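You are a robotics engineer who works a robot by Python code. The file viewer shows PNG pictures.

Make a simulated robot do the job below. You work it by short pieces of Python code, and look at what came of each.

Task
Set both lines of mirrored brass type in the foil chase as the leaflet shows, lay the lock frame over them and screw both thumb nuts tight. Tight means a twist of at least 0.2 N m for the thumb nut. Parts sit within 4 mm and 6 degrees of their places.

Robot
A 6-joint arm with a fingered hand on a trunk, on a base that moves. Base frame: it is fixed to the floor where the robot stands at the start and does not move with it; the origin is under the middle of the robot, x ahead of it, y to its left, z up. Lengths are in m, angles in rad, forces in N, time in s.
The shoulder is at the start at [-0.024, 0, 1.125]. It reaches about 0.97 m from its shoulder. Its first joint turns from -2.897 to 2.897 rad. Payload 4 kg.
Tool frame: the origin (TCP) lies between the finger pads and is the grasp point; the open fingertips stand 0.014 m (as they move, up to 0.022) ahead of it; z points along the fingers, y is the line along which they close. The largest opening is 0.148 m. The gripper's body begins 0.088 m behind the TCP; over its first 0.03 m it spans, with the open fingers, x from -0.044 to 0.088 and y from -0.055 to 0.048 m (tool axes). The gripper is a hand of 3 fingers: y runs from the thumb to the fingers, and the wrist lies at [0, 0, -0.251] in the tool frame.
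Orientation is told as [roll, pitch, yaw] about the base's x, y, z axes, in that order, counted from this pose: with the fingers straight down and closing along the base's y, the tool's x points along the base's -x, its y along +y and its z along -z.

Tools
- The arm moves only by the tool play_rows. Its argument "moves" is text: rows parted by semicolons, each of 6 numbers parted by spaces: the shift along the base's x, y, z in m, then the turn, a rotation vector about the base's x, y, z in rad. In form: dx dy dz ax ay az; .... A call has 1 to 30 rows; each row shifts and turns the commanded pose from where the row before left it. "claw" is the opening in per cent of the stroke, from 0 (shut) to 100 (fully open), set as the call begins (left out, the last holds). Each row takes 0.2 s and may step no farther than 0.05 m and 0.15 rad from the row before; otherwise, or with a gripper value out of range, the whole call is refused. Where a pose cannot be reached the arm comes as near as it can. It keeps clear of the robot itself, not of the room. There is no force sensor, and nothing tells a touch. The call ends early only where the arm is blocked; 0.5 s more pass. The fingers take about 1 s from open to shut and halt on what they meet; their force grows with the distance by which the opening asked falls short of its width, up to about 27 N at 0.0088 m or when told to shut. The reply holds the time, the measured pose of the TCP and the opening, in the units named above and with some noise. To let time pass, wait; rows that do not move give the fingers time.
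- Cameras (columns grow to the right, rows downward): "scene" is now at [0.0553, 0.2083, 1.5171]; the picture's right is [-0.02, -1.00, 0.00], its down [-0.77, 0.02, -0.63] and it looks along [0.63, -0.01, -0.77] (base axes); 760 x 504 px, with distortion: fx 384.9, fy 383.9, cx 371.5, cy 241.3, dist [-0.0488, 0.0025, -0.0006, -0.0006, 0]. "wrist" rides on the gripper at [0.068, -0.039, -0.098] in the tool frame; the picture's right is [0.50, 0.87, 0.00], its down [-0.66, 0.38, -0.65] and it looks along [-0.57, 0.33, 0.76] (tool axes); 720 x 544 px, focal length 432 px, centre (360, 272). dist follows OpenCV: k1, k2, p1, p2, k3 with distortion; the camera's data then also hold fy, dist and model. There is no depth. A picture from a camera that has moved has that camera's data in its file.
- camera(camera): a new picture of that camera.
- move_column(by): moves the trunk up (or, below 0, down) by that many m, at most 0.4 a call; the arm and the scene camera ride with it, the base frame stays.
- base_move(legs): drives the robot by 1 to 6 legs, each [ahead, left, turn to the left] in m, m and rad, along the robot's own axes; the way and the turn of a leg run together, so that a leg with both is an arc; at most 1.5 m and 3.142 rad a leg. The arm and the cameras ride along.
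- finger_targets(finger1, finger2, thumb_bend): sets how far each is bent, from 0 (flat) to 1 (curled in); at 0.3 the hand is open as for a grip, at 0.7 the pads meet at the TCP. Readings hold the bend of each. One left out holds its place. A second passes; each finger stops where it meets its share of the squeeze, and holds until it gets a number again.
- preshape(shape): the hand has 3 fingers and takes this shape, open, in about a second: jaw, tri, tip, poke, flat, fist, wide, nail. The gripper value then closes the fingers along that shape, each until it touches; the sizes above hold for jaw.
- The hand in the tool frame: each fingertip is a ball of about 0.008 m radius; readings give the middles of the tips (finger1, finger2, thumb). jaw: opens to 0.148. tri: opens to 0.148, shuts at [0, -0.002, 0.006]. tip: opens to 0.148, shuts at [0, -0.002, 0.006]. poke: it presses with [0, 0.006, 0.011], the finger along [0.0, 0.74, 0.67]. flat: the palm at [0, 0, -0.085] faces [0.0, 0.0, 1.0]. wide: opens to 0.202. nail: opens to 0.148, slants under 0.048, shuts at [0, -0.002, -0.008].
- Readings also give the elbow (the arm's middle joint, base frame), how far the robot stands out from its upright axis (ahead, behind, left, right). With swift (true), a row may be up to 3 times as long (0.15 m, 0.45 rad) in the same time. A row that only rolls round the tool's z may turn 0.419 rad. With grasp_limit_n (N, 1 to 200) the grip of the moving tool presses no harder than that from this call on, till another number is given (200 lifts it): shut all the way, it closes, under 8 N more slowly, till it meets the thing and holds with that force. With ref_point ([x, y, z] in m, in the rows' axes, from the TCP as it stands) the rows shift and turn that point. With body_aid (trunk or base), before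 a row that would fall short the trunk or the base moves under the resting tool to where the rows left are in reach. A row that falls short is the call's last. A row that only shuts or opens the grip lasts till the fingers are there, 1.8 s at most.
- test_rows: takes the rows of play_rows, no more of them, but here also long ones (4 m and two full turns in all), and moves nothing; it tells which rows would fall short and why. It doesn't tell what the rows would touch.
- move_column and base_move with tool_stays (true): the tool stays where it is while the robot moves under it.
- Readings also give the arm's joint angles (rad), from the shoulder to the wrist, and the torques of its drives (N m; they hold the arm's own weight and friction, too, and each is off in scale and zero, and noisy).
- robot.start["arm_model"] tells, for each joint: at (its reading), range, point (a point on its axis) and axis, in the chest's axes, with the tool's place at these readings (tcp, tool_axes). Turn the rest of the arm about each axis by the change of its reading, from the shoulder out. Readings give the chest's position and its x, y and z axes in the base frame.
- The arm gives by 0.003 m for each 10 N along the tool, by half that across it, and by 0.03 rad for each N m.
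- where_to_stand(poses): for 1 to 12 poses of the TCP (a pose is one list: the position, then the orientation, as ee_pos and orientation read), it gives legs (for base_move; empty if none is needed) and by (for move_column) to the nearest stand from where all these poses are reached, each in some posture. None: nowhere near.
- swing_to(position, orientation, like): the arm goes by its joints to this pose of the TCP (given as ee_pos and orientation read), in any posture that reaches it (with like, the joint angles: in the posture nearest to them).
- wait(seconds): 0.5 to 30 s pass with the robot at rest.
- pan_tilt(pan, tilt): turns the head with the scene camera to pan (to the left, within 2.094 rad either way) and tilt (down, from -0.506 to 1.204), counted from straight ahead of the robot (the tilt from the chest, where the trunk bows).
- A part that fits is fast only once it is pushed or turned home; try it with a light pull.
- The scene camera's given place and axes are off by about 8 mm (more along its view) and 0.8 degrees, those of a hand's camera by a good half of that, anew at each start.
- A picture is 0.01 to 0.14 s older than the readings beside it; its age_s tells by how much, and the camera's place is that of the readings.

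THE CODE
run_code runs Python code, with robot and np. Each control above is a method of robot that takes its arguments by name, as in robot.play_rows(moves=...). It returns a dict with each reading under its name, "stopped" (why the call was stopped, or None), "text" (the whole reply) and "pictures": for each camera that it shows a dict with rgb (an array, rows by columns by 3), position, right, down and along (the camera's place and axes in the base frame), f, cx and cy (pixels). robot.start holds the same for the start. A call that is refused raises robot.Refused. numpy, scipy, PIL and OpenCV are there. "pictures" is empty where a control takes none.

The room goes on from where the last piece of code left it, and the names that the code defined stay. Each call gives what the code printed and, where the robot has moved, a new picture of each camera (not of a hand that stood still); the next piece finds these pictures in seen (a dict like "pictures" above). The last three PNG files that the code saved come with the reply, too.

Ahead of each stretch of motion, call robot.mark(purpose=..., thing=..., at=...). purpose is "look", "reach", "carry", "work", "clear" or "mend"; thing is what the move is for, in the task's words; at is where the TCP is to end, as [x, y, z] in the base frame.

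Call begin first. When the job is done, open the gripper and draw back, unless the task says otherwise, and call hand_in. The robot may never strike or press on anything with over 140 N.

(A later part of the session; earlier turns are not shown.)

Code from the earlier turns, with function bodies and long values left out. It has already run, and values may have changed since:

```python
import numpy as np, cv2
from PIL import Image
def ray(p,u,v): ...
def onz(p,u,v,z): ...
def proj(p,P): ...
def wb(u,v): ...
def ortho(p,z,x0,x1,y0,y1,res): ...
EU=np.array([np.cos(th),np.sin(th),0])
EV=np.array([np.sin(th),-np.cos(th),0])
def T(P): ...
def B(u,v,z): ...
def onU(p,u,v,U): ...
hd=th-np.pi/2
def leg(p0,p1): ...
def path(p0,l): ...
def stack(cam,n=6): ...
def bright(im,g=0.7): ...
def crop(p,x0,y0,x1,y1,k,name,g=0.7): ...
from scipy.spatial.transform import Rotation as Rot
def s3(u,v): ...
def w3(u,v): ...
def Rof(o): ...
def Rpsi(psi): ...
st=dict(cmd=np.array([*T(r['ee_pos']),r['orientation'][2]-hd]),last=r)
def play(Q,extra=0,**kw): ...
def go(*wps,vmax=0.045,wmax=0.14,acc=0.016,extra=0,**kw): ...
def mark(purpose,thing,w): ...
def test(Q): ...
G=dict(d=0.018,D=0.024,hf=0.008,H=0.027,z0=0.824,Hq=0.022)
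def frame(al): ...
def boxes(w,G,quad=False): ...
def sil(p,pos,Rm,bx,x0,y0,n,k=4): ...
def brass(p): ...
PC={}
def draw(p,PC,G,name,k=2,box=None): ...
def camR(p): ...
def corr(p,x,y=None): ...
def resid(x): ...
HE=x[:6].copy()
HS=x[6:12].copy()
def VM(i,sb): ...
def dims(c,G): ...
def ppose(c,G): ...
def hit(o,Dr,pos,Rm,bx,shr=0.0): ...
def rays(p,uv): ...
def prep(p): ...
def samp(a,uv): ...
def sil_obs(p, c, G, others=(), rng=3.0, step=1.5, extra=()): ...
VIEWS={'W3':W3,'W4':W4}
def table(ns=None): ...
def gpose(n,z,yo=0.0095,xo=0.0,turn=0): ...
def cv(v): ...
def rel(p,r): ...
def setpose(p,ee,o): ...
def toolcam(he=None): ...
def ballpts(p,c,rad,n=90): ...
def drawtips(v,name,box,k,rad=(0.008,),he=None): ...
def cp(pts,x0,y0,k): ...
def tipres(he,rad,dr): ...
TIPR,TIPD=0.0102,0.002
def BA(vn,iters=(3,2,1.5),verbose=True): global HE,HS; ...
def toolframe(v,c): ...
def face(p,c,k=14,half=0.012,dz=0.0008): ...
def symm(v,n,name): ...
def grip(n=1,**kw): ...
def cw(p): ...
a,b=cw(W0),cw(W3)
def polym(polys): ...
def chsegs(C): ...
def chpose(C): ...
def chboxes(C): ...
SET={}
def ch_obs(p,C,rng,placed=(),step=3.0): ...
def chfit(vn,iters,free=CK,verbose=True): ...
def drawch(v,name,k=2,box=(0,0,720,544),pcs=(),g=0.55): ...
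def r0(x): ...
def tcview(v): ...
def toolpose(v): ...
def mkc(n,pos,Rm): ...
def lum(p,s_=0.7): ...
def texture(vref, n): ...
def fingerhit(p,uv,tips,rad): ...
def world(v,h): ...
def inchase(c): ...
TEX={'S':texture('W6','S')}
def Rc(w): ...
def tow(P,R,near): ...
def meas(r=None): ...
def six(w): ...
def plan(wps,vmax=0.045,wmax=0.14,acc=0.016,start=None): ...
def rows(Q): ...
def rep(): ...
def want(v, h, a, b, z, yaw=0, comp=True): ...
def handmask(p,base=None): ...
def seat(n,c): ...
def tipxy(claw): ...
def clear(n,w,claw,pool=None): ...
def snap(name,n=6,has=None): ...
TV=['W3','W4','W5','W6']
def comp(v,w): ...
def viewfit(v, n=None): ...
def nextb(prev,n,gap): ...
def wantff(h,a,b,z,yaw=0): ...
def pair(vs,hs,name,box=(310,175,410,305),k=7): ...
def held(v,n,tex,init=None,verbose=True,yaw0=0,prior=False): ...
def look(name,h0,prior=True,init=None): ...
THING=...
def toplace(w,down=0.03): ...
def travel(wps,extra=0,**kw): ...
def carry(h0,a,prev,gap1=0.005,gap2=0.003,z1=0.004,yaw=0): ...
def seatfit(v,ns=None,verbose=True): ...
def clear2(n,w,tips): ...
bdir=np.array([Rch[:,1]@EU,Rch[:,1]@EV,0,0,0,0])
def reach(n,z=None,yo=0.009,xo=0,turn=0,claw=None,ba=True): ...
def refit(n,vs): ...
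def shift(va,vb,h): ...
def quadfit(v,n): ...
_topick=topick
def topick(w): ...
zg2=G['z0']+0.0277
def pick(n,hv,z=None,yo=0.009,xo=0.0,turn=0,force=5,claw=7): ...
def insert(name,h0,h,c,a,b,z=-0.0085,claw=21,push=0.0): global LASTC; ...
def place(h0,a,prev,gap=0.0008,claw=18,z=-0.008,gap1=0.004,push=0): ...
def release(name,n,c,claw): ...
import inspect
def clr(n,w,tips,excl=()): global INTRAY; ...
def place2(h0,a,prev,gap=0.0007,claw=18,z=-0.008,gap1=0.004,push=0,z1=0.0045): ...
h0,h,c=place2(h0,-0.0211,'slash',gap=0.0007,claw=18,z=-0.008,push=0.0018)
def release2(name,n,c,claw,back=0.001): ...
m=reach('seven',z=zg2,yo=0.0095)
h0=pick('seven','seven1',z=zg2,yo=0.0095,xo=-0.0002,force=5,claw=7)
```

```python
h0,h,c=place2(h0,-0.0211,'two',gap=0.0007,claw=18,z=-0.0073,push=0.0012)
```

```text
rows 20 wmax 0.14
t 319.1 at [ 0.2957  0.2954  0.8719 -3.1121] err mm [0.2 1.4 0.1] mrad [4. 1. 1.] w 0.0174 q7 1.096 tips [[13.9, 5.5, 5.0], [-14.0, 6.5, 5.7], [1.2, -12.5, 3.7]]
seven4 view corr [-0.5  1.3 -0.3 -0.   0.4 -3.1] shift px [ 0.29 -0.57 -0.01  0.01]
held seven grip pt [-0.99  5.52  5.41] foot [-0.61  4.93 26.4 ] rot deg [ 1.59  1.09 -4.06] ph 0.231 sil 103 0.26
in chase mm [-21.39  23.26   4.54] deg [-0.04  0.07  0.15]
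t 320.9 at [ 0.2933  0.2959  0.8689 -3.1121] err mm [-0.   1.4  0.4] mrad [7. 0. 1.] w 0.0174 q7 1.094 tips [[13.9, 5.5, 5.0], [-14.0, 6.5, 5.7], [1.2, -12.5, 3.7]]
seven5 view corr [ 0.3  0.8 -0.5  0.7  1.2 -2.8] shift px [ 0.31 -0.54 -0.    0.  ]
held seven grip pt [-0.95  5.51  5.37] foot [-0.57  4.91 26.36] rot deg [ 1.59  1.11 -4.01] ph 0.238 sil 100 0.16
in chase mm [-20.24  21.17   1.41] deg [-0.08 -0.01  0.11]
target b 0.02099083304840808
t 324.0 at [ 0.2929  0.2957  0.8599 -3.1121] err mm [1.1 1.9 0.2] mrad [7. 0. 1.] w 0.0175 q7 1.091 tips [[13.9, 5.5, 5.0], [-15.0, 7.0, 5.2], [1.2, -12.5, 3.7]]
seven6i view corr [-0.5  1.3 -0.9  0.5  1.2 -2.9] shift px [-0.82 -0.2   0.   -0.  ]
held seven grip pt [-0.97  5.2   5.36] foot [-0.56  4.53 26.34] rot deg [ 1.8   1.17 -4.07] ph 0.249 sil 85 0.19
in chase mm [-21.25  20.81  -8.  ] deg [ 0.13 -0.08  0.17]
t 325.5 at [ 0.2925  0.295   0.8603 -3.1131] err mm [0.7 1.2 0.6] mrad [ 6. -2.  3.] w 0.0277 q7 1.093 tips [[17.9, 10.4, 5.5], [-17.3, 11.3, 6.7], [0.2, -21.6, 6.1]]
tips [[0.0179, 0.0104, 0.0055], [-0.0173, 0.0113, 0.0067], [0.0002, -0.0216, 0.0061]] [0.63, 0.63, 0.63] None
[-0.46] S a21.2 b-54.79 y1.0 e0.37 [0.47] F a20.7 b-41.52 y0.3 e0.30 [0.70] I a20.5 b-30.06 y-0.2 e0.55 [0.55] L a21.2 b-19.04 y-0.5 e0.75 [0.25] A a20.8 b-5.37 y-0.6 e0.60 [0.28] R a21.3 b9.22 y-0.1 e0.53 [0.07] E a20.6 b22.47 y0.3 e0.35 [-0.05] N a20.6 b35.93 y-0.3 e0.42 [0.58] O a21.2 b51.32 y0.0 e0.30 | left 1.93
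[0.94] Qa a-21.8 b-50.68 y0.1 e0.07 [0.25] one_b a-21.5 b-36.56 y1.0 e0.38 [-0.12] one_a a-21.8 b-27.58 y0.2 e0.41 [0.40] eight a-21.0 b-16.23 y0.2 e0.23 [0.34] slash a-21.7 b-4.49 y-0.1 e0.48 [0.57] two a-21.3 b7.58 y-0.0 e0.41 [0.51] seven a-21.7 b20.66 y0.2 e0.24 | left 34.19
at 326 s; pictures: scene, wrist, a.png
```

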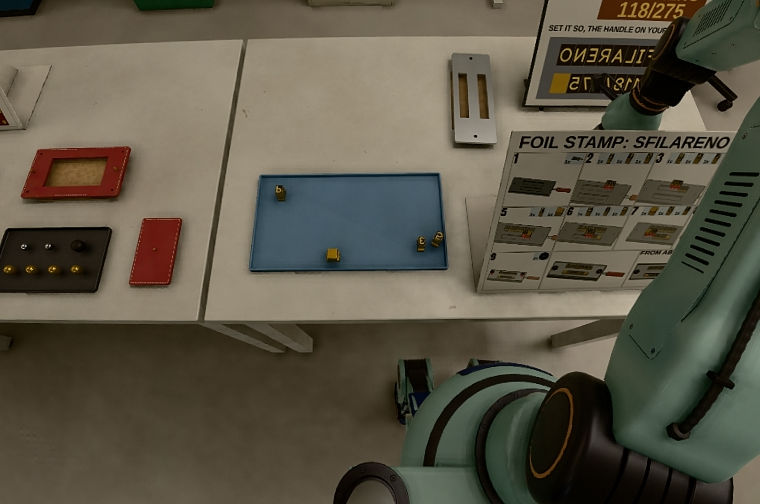

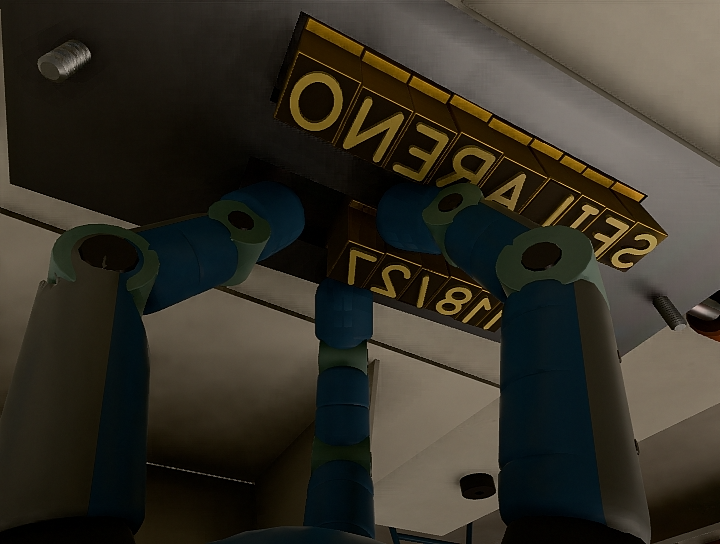

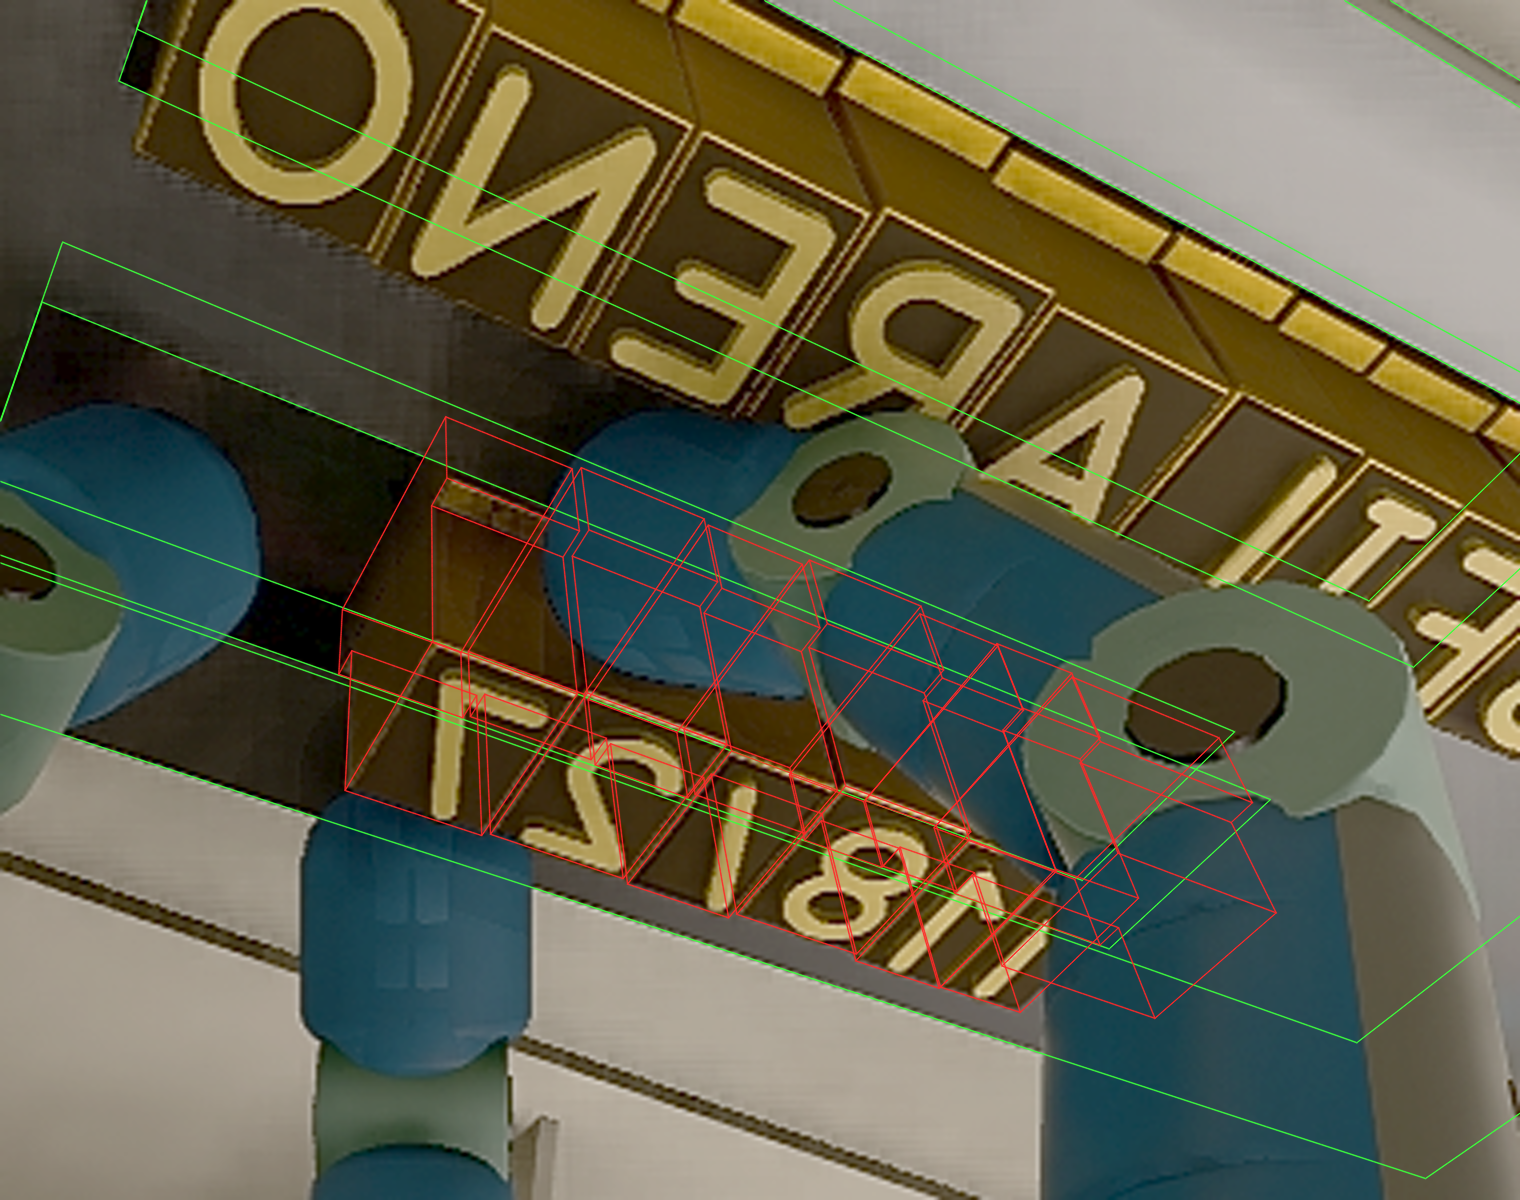

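```python
tips=[[0.0183,0.0106,0.006],[-0.0183,0.0106,0.006],[0,-0.021,0.006]]
print(TIPD)
for turn in (-0.15,0,0.15):
 for dz in (0,0.002):
  for yo in (0.0095,0.012):
    for xo in (0,0.0007):
        w=gpose('five',zg2+dz,yo,xo,turn); print(turn,dz,yo,xo,clr('five',w,tips,['five'])[0],clr('five',w,tips,['three'])[:2],np.round(w,4))
L=[]
c=PC['five']; P=np.array([c['x'],c['y'],G['z0']+0.0277])
for k,v in VIEWS.items():
    try:
        if v['rgb'].shape[1]!=720: continue
        p=cv(k); uv=proj(p,P[None])[0]; d=np.linalg.norm(P-p['position']); 
        if 20<uv[0]<700 and 20<uv[1]<520 and (P-p['position'])@p['along']>0: L.append((round(float(d),3),k,np.round(uv).tolist()))
    except Exception as e: pass
L.sort(key=lambda x:x[0]); print(L[:20])
ims=[face(cv(k),c,7,0.024) for _,k,_ in L[:15]]
Image.fromarray(np.vstack([np.hstack(ims[i:i+5]) for i in(0,5,10)]).astype(np.uint8)).save('a.png')
```

```text
0.002
-0.15 0 0.0095 0 -3.0 three ['0.8 five', '1.4 five'] [ 0.6145  0.1167  0.8517 -0.6743]
-0.15 0 0.0095 0.0007 -2.6 three ['0.1 five', '2.1 five'] [ 0.6141  0.1173  0.8517 -0.6743]
-0.15 0 0.012 0 -1.3 three ['1.2 five', '1.0 five'] [ 0.6125  0.1152  0.8517 -0.6743]
-0.15 0 0.012 0.0007 -0.9 three ['0.5 five', '1.7 five'] [ 0.6121  0.1157  0.8517 -0.6743]
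-0.15 0.002 0.0095 0 -2.2 three ['0.8 five', '1.4 five'] [ 0.6145  0.1167  0.8537 -0.6743]
-0.15 0.002 0.0095 0.0007 -1.8 three ['0.1 five', '2.1 five'] [ 0.6141  0.1173  0.8537 -0.6743]
-0.15 0.002 0.012 0 -0.5 three ['1.2 five', '1.0 five'] [ 0.6125  0.1152  0.8537 -0.6743]
-0.15 0.002 0.012 0.0007 -0.1 three ['0.5 five', '1.7 five'] [ 0.6121  0.1157  0.8537 -0.6743]
0 0 0.0095 0 -0.6 three ['1.3 five', '1.3 five'] [ 0.6137  0.1179  0.8517 -0.5243]
0 0 0.0095 0.0007 -0.4 three ['0.6 five', '2.0 five'] [ 0.6133  0.1185  0.8517 -0.5243]
0 0 0.012 0 1.5 three ['1.3 five', '1.3 five'] [ 0.6115  0.1166  0.8517 -0.5243]
0 0 0.012 0.0007 1.7 three ['0.6 five', '2.0 five'] [ 0.6112  0.1172  0.8517 -0.5243]
0 0.002 0.0095 0 0.1 three ['1.3 five', '1.3 five'] [ 0.6137  0.1179  0.8537 -0.5243]
0 0.002 0.0095 0.0007 0.4 three ['0.6 five', '2.0 five'] [ 0.6133  0.1185  0.8537 -0.5243]
0 0.002 0.012 0 2.2 three ['1.3 five', '1.3 five'] [ 0.6115  0.1166  0.8537 -0.5243]
0 0.002 0.012 0.0007 2.5 three ['0.6 five', '2.0 five'] [ 0.6112  0.1172  0.8537 -0.5243]
0.15 0 0.0095 0 2.5 three ['1.4 five', '0.8 five'] [ 0.6131  0.1192  0.8517 -0.3743]
0.15 0 0.0095 0.0007 2.6 three ['0.7 five', '1.5 five'] [ 0.6128  0.1198  0.8517 -0.3743]
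0.15 0 0.012 0 4.9 three ['1.0 five', '1.2 five'] [ 0.6107  0.1183  0.8517 -0.3743]
0.15 0 0.012 0.0007 4.9 three ['0.3 five', '1.8 five'] [ 0.6105  0.1189  0.8517 -0.3743]
0.15 0.002 0.0095 0 3.1 three ['1.4 five', '0.8 five'] [ 0.6131  0.1192  0.8537 -0.3743]
0.15 0.002 0.0095 0.0007 3.2 three ['0.7 five', '1.5 five'] [ 0.6128  0.1198  0.8537 -0.3743]
0.15 0.002 0.012 0 5.4 three ['1.0 five', '1.2 five'] [ 0.6107  0.1183  0.8537 -0.3743]
0.15 0.002 0.012 0.0007 5.5 three ['0.3 five', '1.8 five'] [ 0.6105  0.1189  0.8537 -0.3743]
[(0.105, 'A3', [268.0, 26.0]), (0.143, 'L3', [93.0, 214.0]), (0.143, 'L3b', [93.0, 214.0]), (0.144, 'L2', [91.0, 219.0]), (0.163, 'L1', [123.0, 182.0]), (0.189, 'E2', [66.0, 339.0]), (0.189, 'E3', [63.0, 340.0]), (0.202, 'E1', [97.0, 293.0]), (0.231, 'seven2', [317.0, 452.0]), (0.231, 'seven3', [318.0, 455.0]), (0.244, 'seven1', [319.0, 410.0]), (0.257, 'O2', [307.0, 479.0]), (0.257, 'O3', [307.0, 480.0]), (0.267, 'O1', [313.0, 438.0]), (0.287, 'W6', [431.0, 505.0]), (0.288, 'W7', [432.0, 504.0]), (0.306, 'W5', [429.0, 441.0]), (0.32, 'F2', [529.0, 517.0]), (0.32, 'F3', [531.0, 516.0]), (0.328, 'F1', [516.0, 476.0])]
at 326 s; pictures: a.png
```

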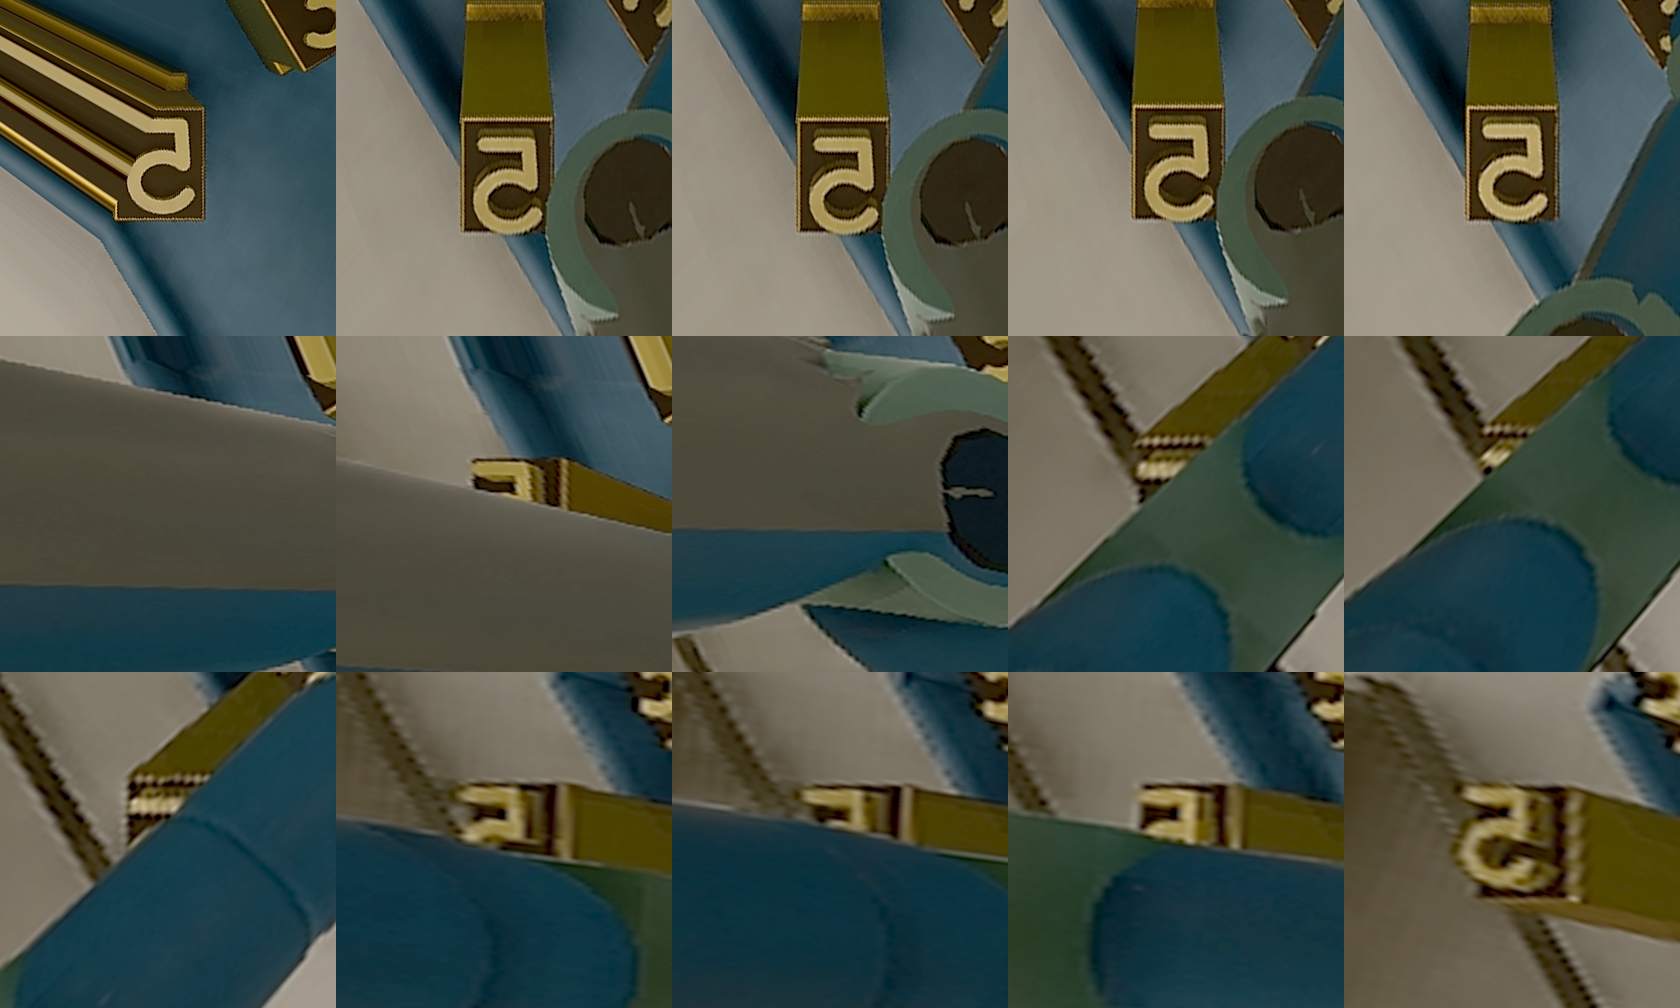

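```python
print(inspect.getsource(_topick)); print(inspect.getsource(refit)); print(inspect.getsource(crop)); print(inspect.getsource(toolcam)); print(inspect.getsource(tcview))
p=tcview('seven1')
for uv in [(107,255),(52,262),(100,225),(240,220),(0,440),(40,285)]:
    d=ray(p,uv); 
    for x in (0.011,0.0):
        s=(x-p['position'][0])/d[0]; print(uv,x,np.round((p['position']+s*d)*1000,1))
def drawT(p,polys,name,k=1,g=0.6,box=None):
    im=Image.fromarray(bright(p['rgb'],g).astype(np.uint8)); x0,y0,x1,y1=box or (0,0,*im.size)
    im=im.crop((x0,y0,x1,y1)).resize((int((x1-x0)*k),int((y1-y0)*k)),Image.BICUBIC); dr=ImageDraw.Draw(im)
    for pl in polys:
        pl=np.array(pl,float); X=np.vstack([np.linspace(a,b,20) for a,b in zip(pl[:-1],pl[1:])]); ok=(X-p['position'])@p['along']>0.01
        uv=(proj(p,X[ok])+0.5-[x0,y0])*k
        if len(uv)>1: dr.line([tuple(u) for u in uv],fill=(255,0,0))
    if name: im.save(name)
    return im
LE=[B(0.553,0.045,0.8197),B(0.553,0.19,1.087),B(0.13,0.19,1.087)]
a=[drawT(cv(k),[LE],None) for k in('seven1','L1','A1','E1')]
Image.fromarray(np.vstack([np.hstack([np.array(x) for x in a[:2]]),np.hstack([np.array(x) for x in a[2:]])])).save('a.png')
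```

```text
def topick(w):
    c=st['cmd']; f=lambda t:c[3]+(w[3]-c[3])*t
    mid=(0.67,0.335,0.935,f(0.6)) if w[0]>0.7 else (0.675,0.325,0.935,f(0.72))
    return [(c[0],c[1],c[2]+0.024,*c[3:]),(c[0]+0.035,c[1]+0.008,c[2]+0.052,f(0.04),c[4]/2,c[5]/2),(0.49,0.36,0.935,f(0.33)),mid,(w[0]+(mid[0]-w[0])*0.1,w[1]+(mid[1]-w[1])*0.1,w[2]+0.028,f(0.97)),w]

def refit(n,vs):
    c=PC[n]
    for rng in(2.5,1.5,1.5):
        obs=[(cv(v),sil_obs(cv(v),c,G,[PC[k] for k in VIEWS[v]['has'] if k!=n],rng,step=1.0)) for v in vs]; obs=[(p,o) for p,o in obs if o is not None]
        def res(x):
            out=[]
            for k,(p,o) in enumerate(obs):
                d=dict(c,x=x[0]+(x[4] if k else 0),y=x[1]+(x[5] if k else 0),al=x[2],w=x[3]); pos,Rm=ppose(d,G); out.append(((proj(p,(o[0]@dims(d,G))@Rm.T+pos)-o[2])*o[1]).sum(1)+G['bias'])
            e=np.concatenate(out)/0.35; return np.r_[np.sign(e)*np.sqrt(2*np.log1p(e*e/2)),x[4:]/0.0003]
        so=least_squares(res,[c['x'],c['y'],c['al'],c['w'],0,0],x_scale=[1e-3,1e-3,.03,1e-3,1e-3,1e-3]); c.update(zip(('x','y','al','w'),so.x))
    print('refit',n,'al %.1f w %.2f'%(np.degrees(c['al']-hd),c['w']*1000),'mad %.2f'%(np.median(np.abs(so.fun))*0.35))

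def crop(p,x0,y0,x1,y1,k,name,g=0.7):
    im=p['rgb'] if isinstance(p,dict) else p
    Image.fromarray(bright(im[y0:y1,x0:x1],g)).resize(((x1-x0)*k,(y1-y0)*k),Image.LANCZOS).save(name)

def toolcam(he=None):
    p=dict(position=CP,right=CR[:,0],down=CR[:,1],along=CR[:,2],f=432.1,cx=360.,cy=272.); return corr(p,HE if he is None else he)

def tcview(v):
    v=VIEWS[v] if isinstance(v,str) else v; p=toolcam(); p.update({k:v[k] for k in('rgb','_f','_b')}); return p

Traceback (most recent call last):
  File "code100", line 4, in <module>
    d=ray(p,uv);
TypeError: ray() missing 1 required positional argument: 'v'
at 326 s; pictures: none, as the robot has not moved
```

```python
p=tcview('seven1')
for uv in [(107,255),(52,262),(100,225),(240,220),(0,440),(40,285)]:
    d=ray(p,*uv); 
    for x in (0.011,0.0):
        s=(x-p['position'][0])/d[0]; print(uv,x,np.round((p['position']+s*d)*1000,1))
from PIL import ImageDraw
def drawT(p,polys,name,k=1,g=0.6,box=None,col=(255,0,0)):
    im=Image.fromarray(bright(p['rgb'],g).astype(np.uint8)); x0,y0,x1,y1=box or (0,0,*im.size)
    im=im.crop((x0,y0,x1,y1)).resize((int((x1-x0)*k),int((y1-y0)*k)),Image.BICUBIC); dr=ImageDraw.Draw(im)
    for pl in polys:
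        pl=np.array(pl,float); X=np.vstack([np.linspace(a,b,20 if len(pl)<12 else 2) for a,b in zip(pl[:-1],pl[1:])]); ok=(X-p['position'])@p['along']>0.01
        if ok.sum()<2: continue
        uv=(proj(p,X[ok])+0.5-[x0,y0])*k
        dr.line([tuple(u) for u in uv],fill=col)
    if name: im.save(name)
    return im
LE=[B(0.553,0.045,0.8197),B(0.553,0.19,1.087),B(0.13,0.19,1.087)]
a=[drawT(cv(k),[LE],None) for k in('seven1','L1','A1','E1')]
Image.fromarray(np.vstack([np.hstack([np.array(x) for x in a[:2]]),np.hstack([np.array(x) for x in a[2:]])])).save('a.png')
```

```text
(107, 255) 0.011 [[  11.  -101.6 -167.5]
 [ 685.  -316.3  317.2]]
(107, 255) 0.0 [[   0.  -112.6 -178.5]
 [ 789.8 -364.1  389.4]]
(52, 262) 0.011 [[  11.  -101.6 -167.5]
 [ 702.6 -444.9  288.8]]
(52, 262) 0.0 [[   0.  -112.6 -178.5]
 [ 810.5 -514.9  356.1]]
(100, 225) 0.011 [[  11.  -101.6 -167.5]
 [ 651.1 -371.6  336.6]]
(100, 225) 0.0 [[   0.  -112.6 -178.5]
 [ 750.  -429.   412.2]]
(240, 220) 0.011 [[  11.  -101.6 -167.5]
 [ 582.3   37.7  393.2]]
(240, 220) 0.0 [[   0.  -112.6 -178.5]
 [ 669.5   50.6  478.6]]
(0, 440) 0.011 [[  11.  -101.6 -167.5]
 [ 850.9 -342.1  129.3]]
(0, 440) 0.0 [[   0.  -112.6 -178.5]
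 [ 984.1 -394.4  169.3]]
(40, 285) 0.011 [[  11.  -101.6 -167.5]
 [ 727.9 -445.   266.4]]
(40, 285) 0.0 [[   0.  -112.6 -178.5]
 [ 840.1 -515.   330. ]]
at 326 s; pictures: a.png
```

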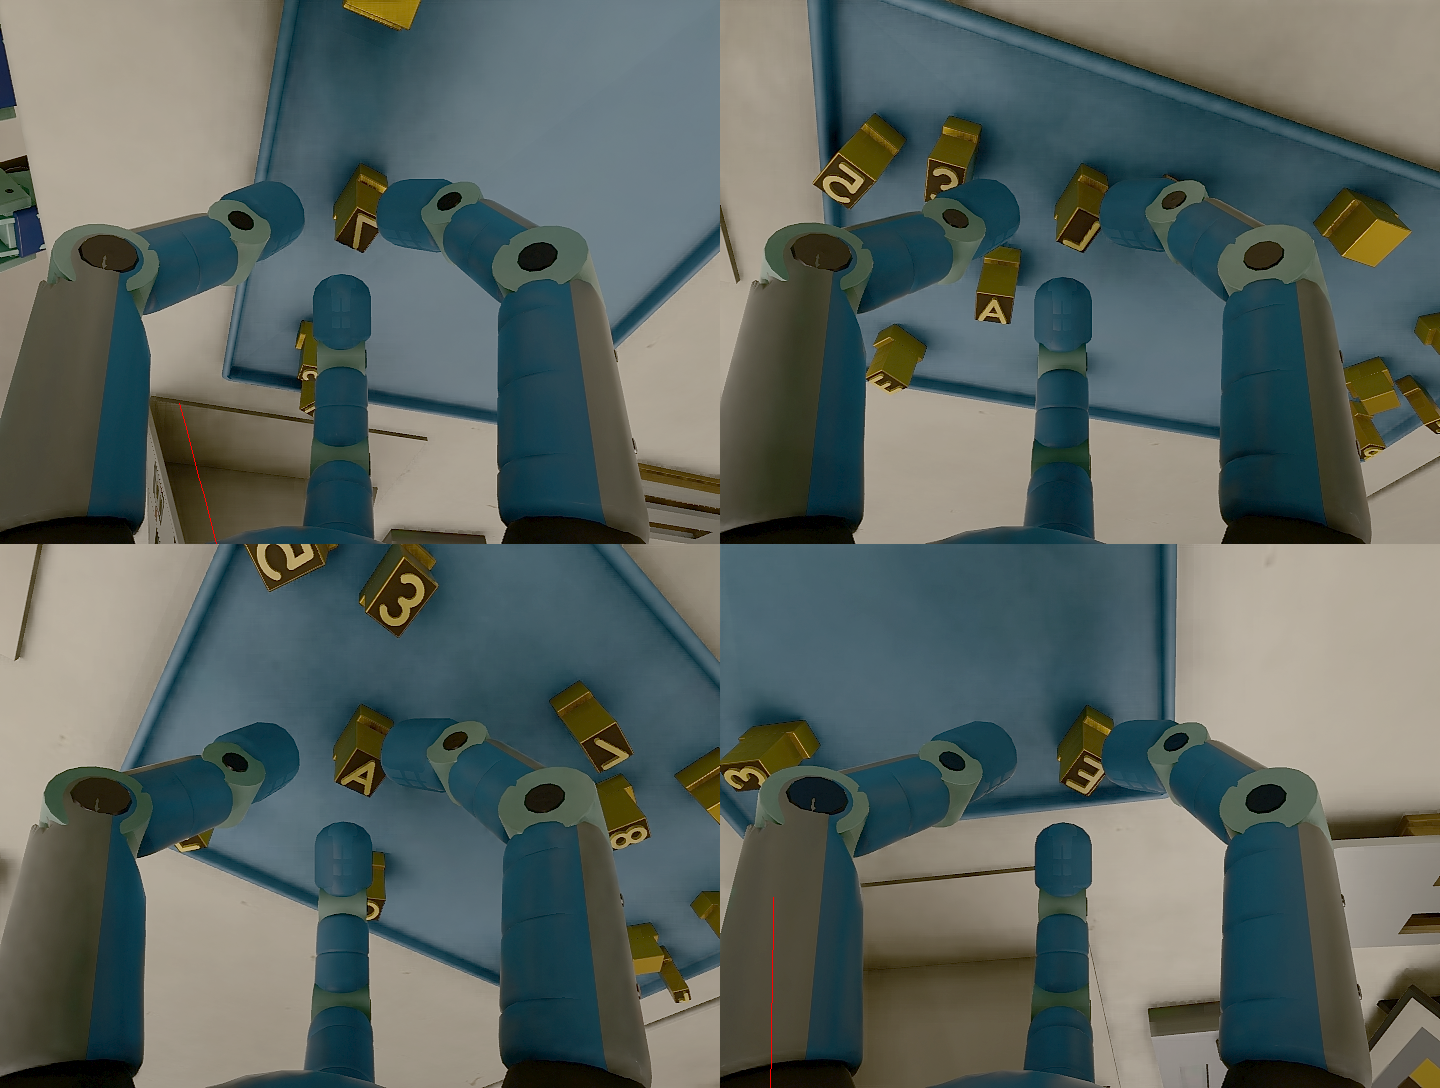

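```python
p=tcview('seven1')
for uv in [(107,255),(52,262),(100,225),(240,220),(0,440),(40,285)]:
    o,d=ray(p,*uv); print(uv,[np.round((o+(x-o[0])/d[0]*d)*1000,1) for x in (0.011,0.0)])
p=cv('seven1')
for uv in [(155,398),(428,438)]: print(T(onz(p,*uv,0.8197)))
S=stack('scene',4); Sc=corr(S,HS)
for uv in [(477,293),(466,198)]: print('scene',T(onz(Sc,*uv,0.8197)))
crop(VIEWS['seven1'],100,370,300,544,5,'a.png',0.5)
crop(S,440,100,640,310,5,'b.png',0.7)
o,d=ray(Sc,511,132)
for z in (1.0,1.05,1.087,1.1): print(T(o+d*(z-o[2])/d[2]))
```

```text
(107, 255) [array([ 11. , -52.2, -42.6]), array([  0. , -54.8, -32.1])]
(52, 262) [array([ 11. , -58.4, -48.3]), array([  0. , -62. , -38.8])]
(100, 225) [array([ 11. , -56.2, -36. ]), array([  0. , -59.4, -24.4])]
(240, 220) [array([ 11. , -32.8, -17. ]), array([  0. , -32. ,  -2.2])]
(0, 440) [array([ 11. , -50.2, -77. ]), array([  0. , -52.3, -72.4])]
(40, 285) [array([ 11. , -57.6, -53.5]), array([  0. , -61. , -44.9])]
[0.5541 0.0302 0.8197]
[0.5592 0.2194 0.8197]
scene [0.5539 0.025  0.8197]
scene [0.558  0.2156 0.8197]
[0.5263 0.2356 1.    ]
[0.548  0.1968 1.05  ]
[0.5641 0.1681 1.087 ]
[0.5697 0.158  1.1   ]
at 326 s; pictures: a.png, b.png
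```

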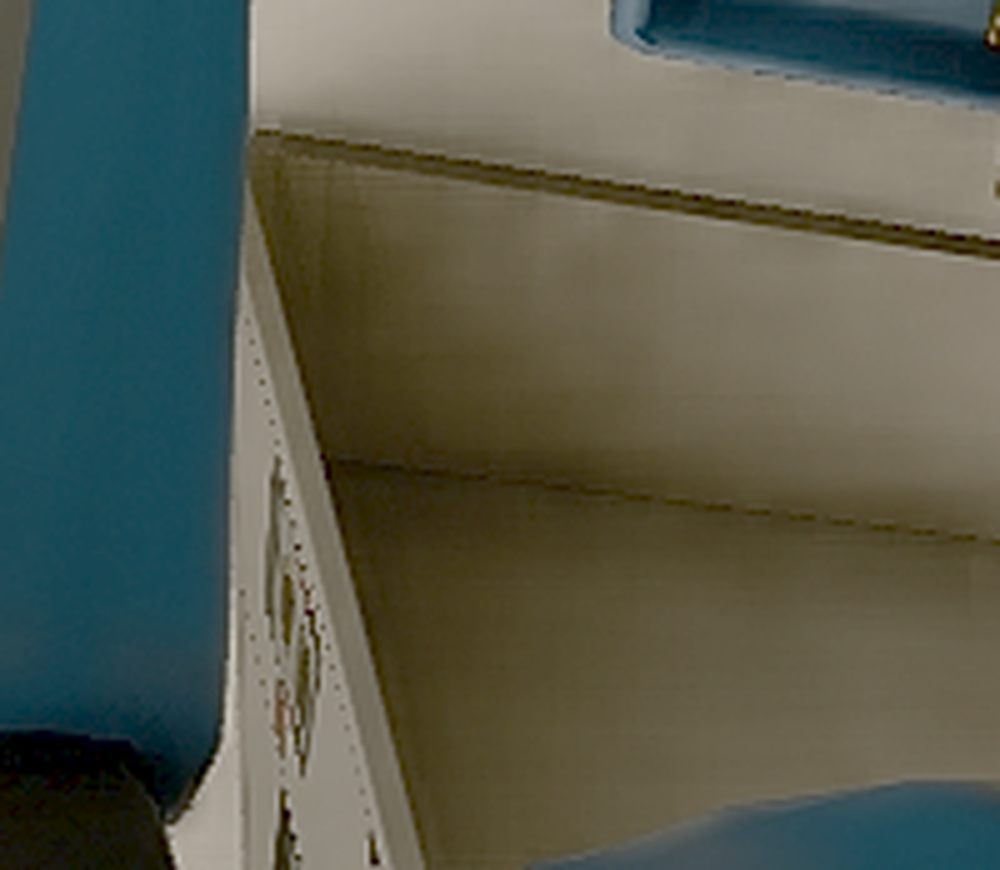

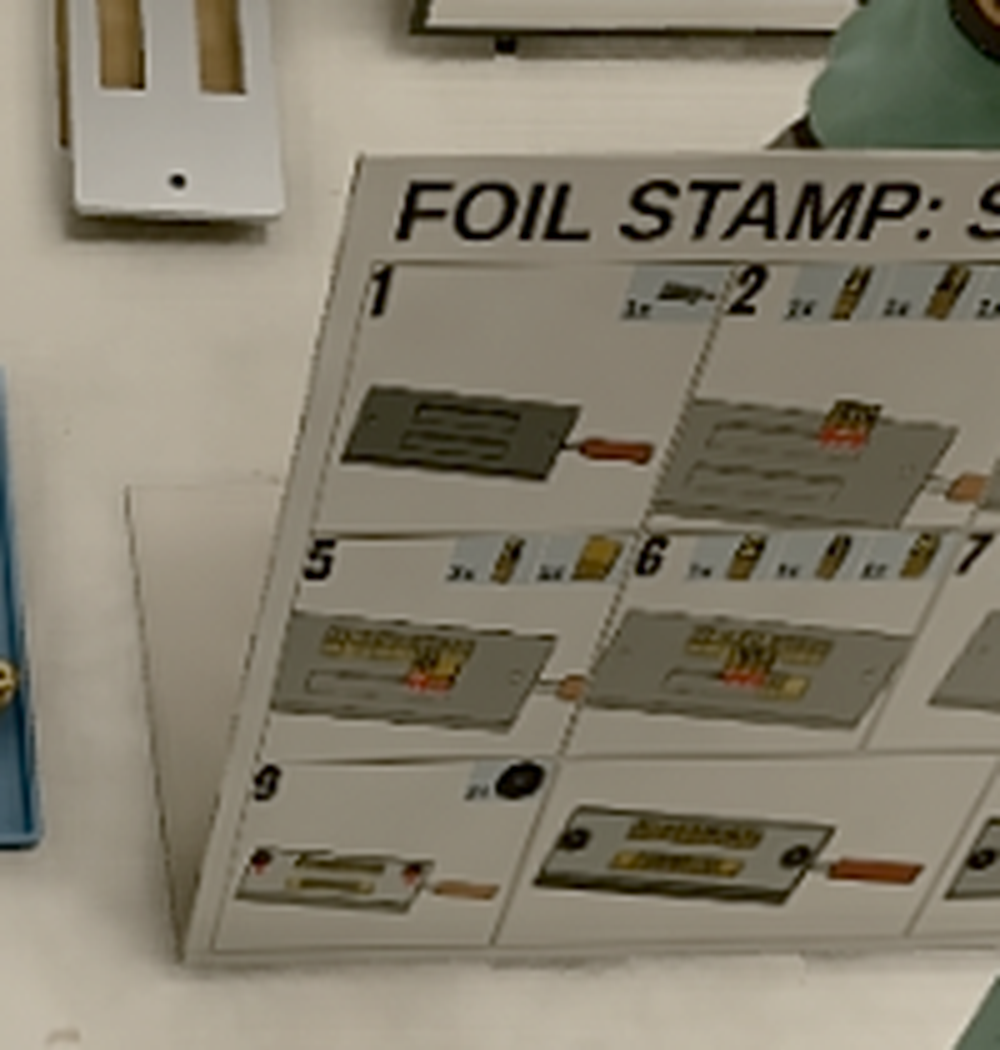

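```python
PC['five']['w']=0.0128
c=PC['five']; 
def top_view(p,U0,U1,V0,V1,z,k=6):
    us=np.arange(U1,U0,-0.001/k); vs=np.arange(V1,V0,-0.001/k); UU,VV=np.meshgrid(us,vs)
    X=B(0,0,z)+UU[...,None]*EU+VV[...,None]*EV
    return bright(samp(p['rgb'],proj(p,X.reshape(-1,3)).reshape(UU.shape+(2,))),0.6)
ims=[top_view(cv(k),0.59,0.67,0.08,0.16,G['z0']) for k in('L1','A1','seven1')]
im=Image.fromarray(np.hstack(ims).astype(np.uint8)); dr=ImageDraw.Draw(im)
for i in range(3):
    for n in('five','three'):
        pos,Rm=ppose(PC[n],G); w_=PC[n]['w']/2; pts=[T(pos+Rm@[a*0.01135,b*w_,0]) for a,b in((1,1),(1,-1),(-1,-1),(-1,1),(1,1))]
        dr.line([(i*ims[0].shape[1]+(0.67-q[0])*6000,(0.16-q[1])*6000) for q in pts],fill=(255,0,0))
im.save('a.png')
```

```text
at 326 s; pictures: a.png
```

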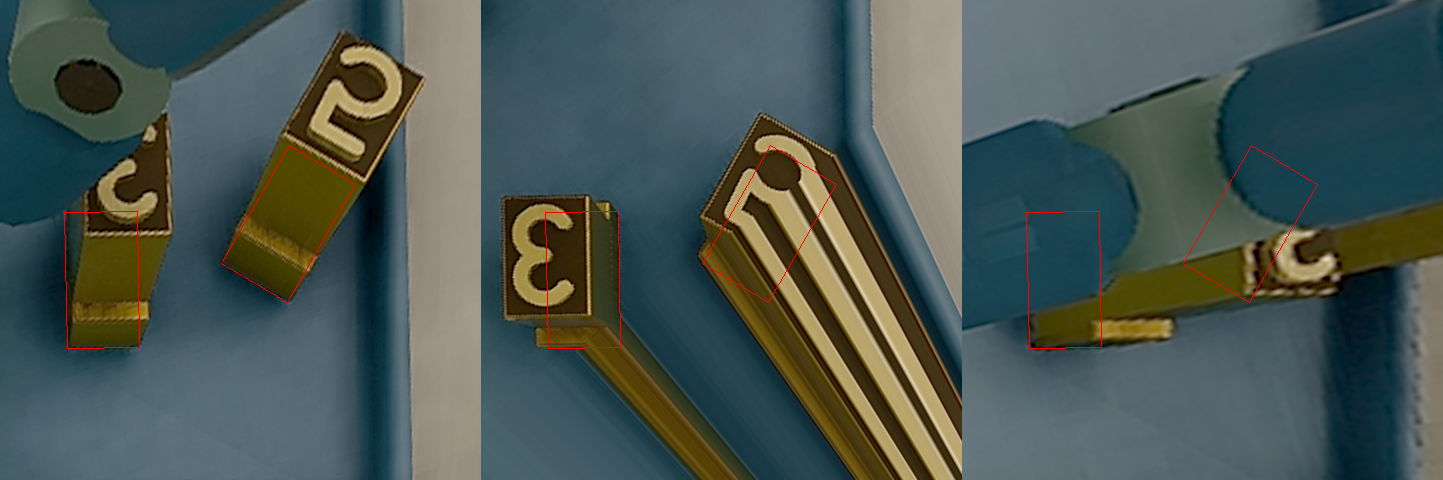

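```python
def gposet(n,zgrip,yo,xo,turn,tilt,up=0):
    c=PC[n]; psi=c['al']-hd-np.pi+turn; R=Rpsi(psi); 
    R=R@Rot.from_rotvec([tilt,0,0]).as_matrix()
    P=np.array([c['x'],c['y'],zgrip+up])-R@[xo,yo,0.006]
    return tow(P,R,psi)
FU=[np.array(u) for u in((.866,.5),(-.866,.5),(0,-1))]
def handpts(r0=21):
    pts=[]
    for u in FU:
        for r,z,rad in((r0,6,10.3),(r0+6,-4,10.3),(r0+11,-13,10.5),(r0+20,-28,11),(50+(r0-21)*.4,-43,13),(47,-60,13),(43,-77,13)): pts.append((*(u*r),z,rad))
    for z in(-100,-120,-140): pts.append((0,0,z,50))
    for z in(-170,-200,-230,-260): pts.append((0,0,z,48))
    pts+= [(78,-39,-115,26),(60,-30,-135,22)]
    return np.array(pts)/1000
def leafdist(X):
    q=np.array([T(x) for x in X]); a=np.array([0.030,0.82]); b=np.array([0.185,1.085]); t=np.clip((q[:,1:]-a)@(b-a)/((b-a)@(b-a)),0,1)
    dv=np.linalg.norm(q[:,1:]-a-t[:,None]*(b-a),axis=1); du=np.maximum(0,np.maximum(q[:,0]-(0.5545+0.0045*t),0.125-q[:,0])); return np.hypot(np.maximum(dv-0.003,0),du)
def carddist(X):
    q=np.array([T(x) for x in X]); a=np.array([0.452,0.82]); b=np.array([0.57,1.047]); t=np.clip((q[:,1:]-a)@(b-a)/((b-a)@(b-a)),0,1)
    dv=np.linalg.norm(q[:,1:]-a-t[:,None]*(b-a),axis=1); du=np.maximum(0,np.maximum(q[:,0]-0.41,0.09-q[:,0])); return np.hypot(np.maximum(dv-0.003,0),du)
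def pathclr(Q,r0=21,f=leafdist):
    H=handpts(r0); out=[]
    for w in Q:
        X=B(*w[:3])+H[:,:3]@Rc(six(w)).T; d=f(X)-H[:,3]; out.append((round(d.min()*1000,1),int(d.argmin())))
    return out
for tilt in (0.0,0.14,0.21,-0.21):
  for turn in (0.05,0.1):
    for yo in (0.0095,0.011):
        w=gposet('five',G['z0']+0.0222,yo,0,turn,tilt); wh=gposet('five',G['z0']+0.0222,yo,0,turn,tilt,0.024); w3=gposet('five',G['z0']+0.0222,yo,0,turn,tilt,0.05)
        print(tilt,turn,yo,clr('five',w,tips,['five'])[0],clr('five',w,tips,['three'])[:2],pathclr([w,wh,w3]),np.round(w,3))
```

```text
0.0 0.05 0.0095 0.5 three ['1.4 five', '1.2 five'] [(np.float64(4.5), 19), (np.float64(0.2), 18), (np.float64(-0.1), 18)] [ 0.613  0.118  0.852 -0.474  0.     0.   ]
0.0 0.05 0.011 1.9 three ['1.3 five', '1.3 five'] [(np.float64(3.1), 19), (np.float64(-1.2), 18), (np.float64(-1.1), 18)] [ 0.612  0.118  0.852 -0.474  0.     0.   ]
0.0 0.1 0.0095 1.6 three ['1.4 five', '1.0 five'] [(np.float64(4.6), 19), (np.float64(-0.2), 18), (np.float64(-1.8), 18)] [ 0.613  0.119  0.852 -0.424  0.     0.   ]
0.0 0.1 0.011 2.9 three ['1.3 five', '1.2 five'] [(np.float64(3.2), 19), (np.float64(-1.6), 18), (np.float64(-3.1), 18)] [ 0.612  0.118  0.852 -0.424  0.     0.   ]
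0.14 0.05 0.0095 -1.0 three ['1.4 five', '1.2 five'] [(np.float64(11.4), 18), (np.float64(6.4), 18), (np.float64(6.5), 18)] [ 0.614  0.119  0.853 -0.474  0.003  0.14 ]
0.14 0.05 0.011 0.3 three ['1.3 five', '1.3 five'] [(np.float64(9.9), 18), (np.float64(5.0), 18), (np.float64(5.4), 18)] [ 0.613  0.118  0.854 -0.474  0.003  0.14 ]
0.14 0.1 0.0095 -0.0 three ['1.4 five', '1.0 five'] [(np.float64(11.7), 18), (np.float64(5.6), 18), (np.float64(4.9), 18)] [ 0.614  0.119  0.853 -0.424 -0.004  0.14 ]
0.14 0.1 0.011 1.4 three ['1.3 five', '1.2 five'] [(np.float64(10.3), 18), (np.float64(4.2), 18), (np.float64(3.7), 18)] [ 0.613  0.119  0.854 -0.424 -0.004  0.14 ]
0.21 0.05 0.0095 -1.8 three ['1.4 five', '1.2 five'] [(np.float64(14.2), 18), (np.float64(9.9), 18), (np.float64(10.0), 18)] [ 0.615  0.119  0.854 -0.474  0.004  0.21 ]
0.21 0.05 0.011 -0.4 three ['1.3 five', '1.3 five'] [(np.float64(12.7), 18), (np.float64(8.6), 18), (np.float64(8.9), 18)] [ 0.613  0.118  0.854 -0.474  0.004  0.21 ]
0.21 0.1 0.0095 -0.8 three ['1.4 five', '1.0 five'] [(np.float64(14.4), 18), (np.float64(9.1), 18), (np.float64(8.6), 18)] [ 0.615  0.119  0.854 -0.424 -0.006  0.21 ]
0.21 0.1 0.011 0.6 three ['1.3 five', '1.2 five'] [(np.float64(12.9), 18), (np.float64(7.7), 18), (np.float64(7.4), 18)] [ 0.613  0.119  0.854 -0.424 -0.006  0.21 ]
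-0.21 0.05 0.0095 2.3 three ['1.4 five', '1.2 five'] [(np.float64(-16.2), 22), (np.float64(-12.6), 22), (np.float64(-8.6), 21)] [ 0.613  0.118  0.85  -0.474 -0.004 -0.21 ]
-0.21 0.05 0.011 3.6 three ['1.3 five', '1.3 five'] [(np.float64(-17.4), 22), (np.float64(-13.7), 21), (np.float64(-9.6), 21)] [ 0.611  0.117  0.85  -0.474 -0.004 -0.21 ]
-0.21 0.1 0.0095 3.4 three ['1.4 five', '1.0 five'] [(np.float64(-17.6), 23), (np.float64(-13.9), 22), (np.float64(-9.8), 18)] [ 0.612  0.118  0.85  -0.424  0.006 -0.21 ]
-0.21 0.1 0.011 4.7 three ['1.3 five', '1.2 five'] [(np.float64(-18.5), 23), (np.float64(-14.9), 22), (np.float64(-11.1), 18)] [ 0.611  0.118  0.85  -0.424  0.006 -0.21 ]
at 326 s; pictures: none, as the robot has not moved
```

```python
TILT,TURN,YO=0.18,0.1,0.011; ZG5=G['z0']+0.0222
w=gposet('five',ZG5,YO,0,TURN,TILT); wh=gposet('five',ZG5,YO,0,TURN,TILT,0.024)
c=st['cmd']; f=lambda t:c[3]+(wh[3]-c[3])*t
wps=topick(wh); wps[-2]=(wh[0]+0.018,wh[1]+0.025,wh[2]+0.024,f(0.97),wh[4],wh[5]); wps[-3]=(*wps[-3][:4],wh[4]*0.5,wh[5]*0.5)
Q=plan(wps,acc=0.012); print([float(x[0]) for x in pathclr(Q)]); print([float(x[0]) for x in pathclr(Q,f=carddist)]); print(np.round(Q[-6:],3))
if min(x[0] for x in pathclr(Q))>4.5:
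    mark('reach',THING['five'],w); travel(wps)
    snap('five1'); viewfit('five1','five'); TV.append('five1'); BA(TV,(3,1.5),False); table(['five','three']); print(HE,G['z0'])
    w=gposet('five',ZG5,YO,0,TURN,TILT); print(clr('five',w,st['last']['fingertips'],['five']),clr('five',w,st['last']['fingertips'],['three']))
```

```text
[61.5, 61.4, 60.4, 64.2, 73.5, 85.7, 97.9, 109.1, 117.7, 122.1, 122.0, 120.7, 119.3, 122.2, 128.9, 136.5, 141.7, 141.5, 130.2, 108.6, 84.2, 59.7, 35.2, 19.1, 9.7, 6.1]
[111.6, 115.3, 123.8, 132.1, 133.4, 123.6, 113.6, 108.1, 113.9, 127.9, 142.3, 156.9, 172.3, 192.9, 215.5, 237.0, 254.7, 266.0, 275.3, 289.2, 306.8, 325.4, 342.3, 350.2, 350.4, 350.6]
[[ 0.659  0.238  0.925 -0.789 -0.004  0.149]
 [ 0.649  0.196  0.917 -0.666 -0.005  0.167]
 [ 0.637  0.158  0.907 -0.551 -0.005  0.179]
 [ 0.625  0.133  0.895 -0.471 -0.005  0.18 ]
 [ 0.616  0.123  0.883 -0.437 -0.005  0.18 ]
 [ 0.613  0.119  0.878 -0.424 -0.005  0.18 ]]
rows 25 wmax 0.14
t 330.9 at [ 0.6142  0.1194  0.8788 -0.4253] err mm [1.1 0.8 0.8] mrad [-1. -1.  1.] w 0.0266 q7 -0.426 tips [[18.3, 11.1, 6.4], [-17.3, 11.3, 6.7], [0.2, -21.6, 6.1]]
five1 corr [ 0.8 -0.1 -0.5 -0.1 -0.3  1.2] five n 95 mad 0.28 in tool [ 0.5 17.2 52.1] yaw 5.6
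five   [0.6218 0.1226] al 149.9 w 13.73
three  [0.6529 0.1133] al 181.1 w 12.05
[ 0.005  -0.0005 -0.0079  0.0025  0.0067  0.0035] 0.8240096991925179
['0.3 three', '26.7 three', '45.5 three'] ['1.3 five', '0.1 five', '16.7 five']
at 331 s; pictures: scene, wrist
```

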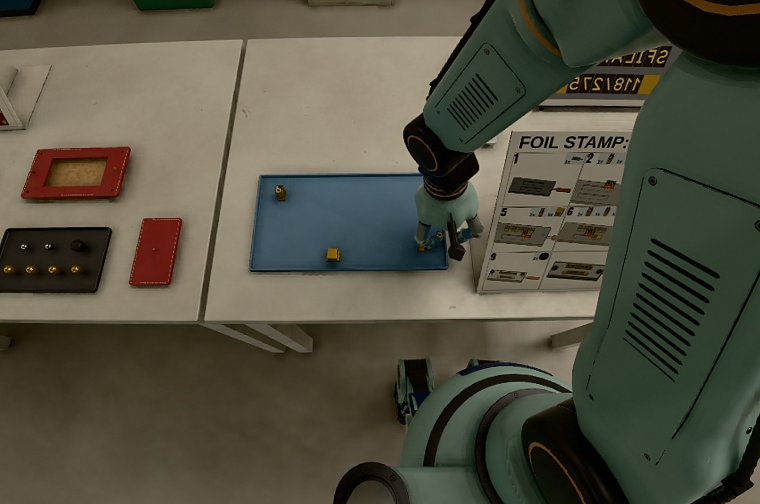

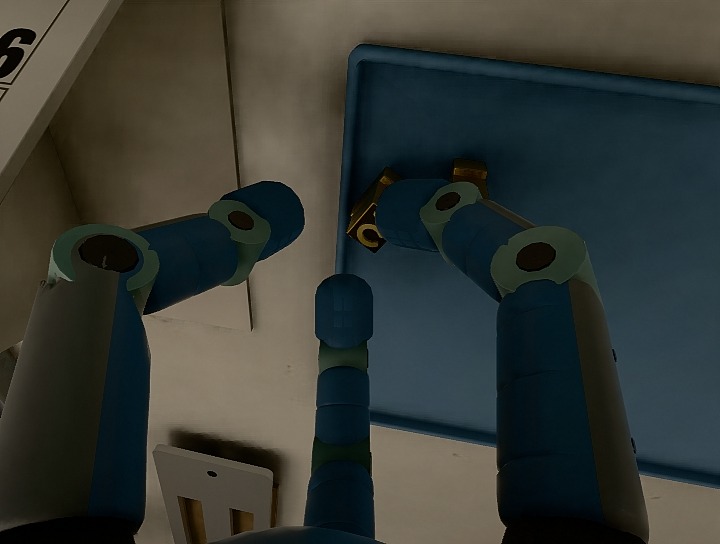

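```python
w=comp('five1',gposet('five',ZG5,0.0113,0.0005,TURN,TILT)); print(pathclr([w])); go(w,acc=0.012)
snap('five2'); viewfit('five2','five'); refit('five',['five2','five1','L1']); TEX['five']=texture('five2','five')
a,b=toolframe('five2',PC['five']); print(np.round((a+b@[0,0,0.0222])*1000,1))
pos,Rm=a,b; pair(['five2'],[dict(x=None,pos=pos,R=Rm,n='five',o=None,v='five2')],'a.png')
```

```text
[(np.float64(10.2), 18)]
t 331.9 at [ 0.613   0.12    0.8531 -0.4253] err mm [2.  1.9 0.1] mrad [-1. -2.  4.] w 0.0266 q7 -0.372 tips [[18.3, 11.1, 6.4], [-17.3, 11.3, 6.7], [0.2, -21.6, 6.1]]
five2 corr [ 0.2  0.7  0.5  0.5  0.7 -0.4] five n 119 mad 0.28 in tool [ 0.6 14.2 27.5] yaw 5.6
refit five al 149.5 w 13.71 mad 0.24
[ 0.5 10.2  5.6]
at 332 s; pictures: scene, wrist, a.png
```

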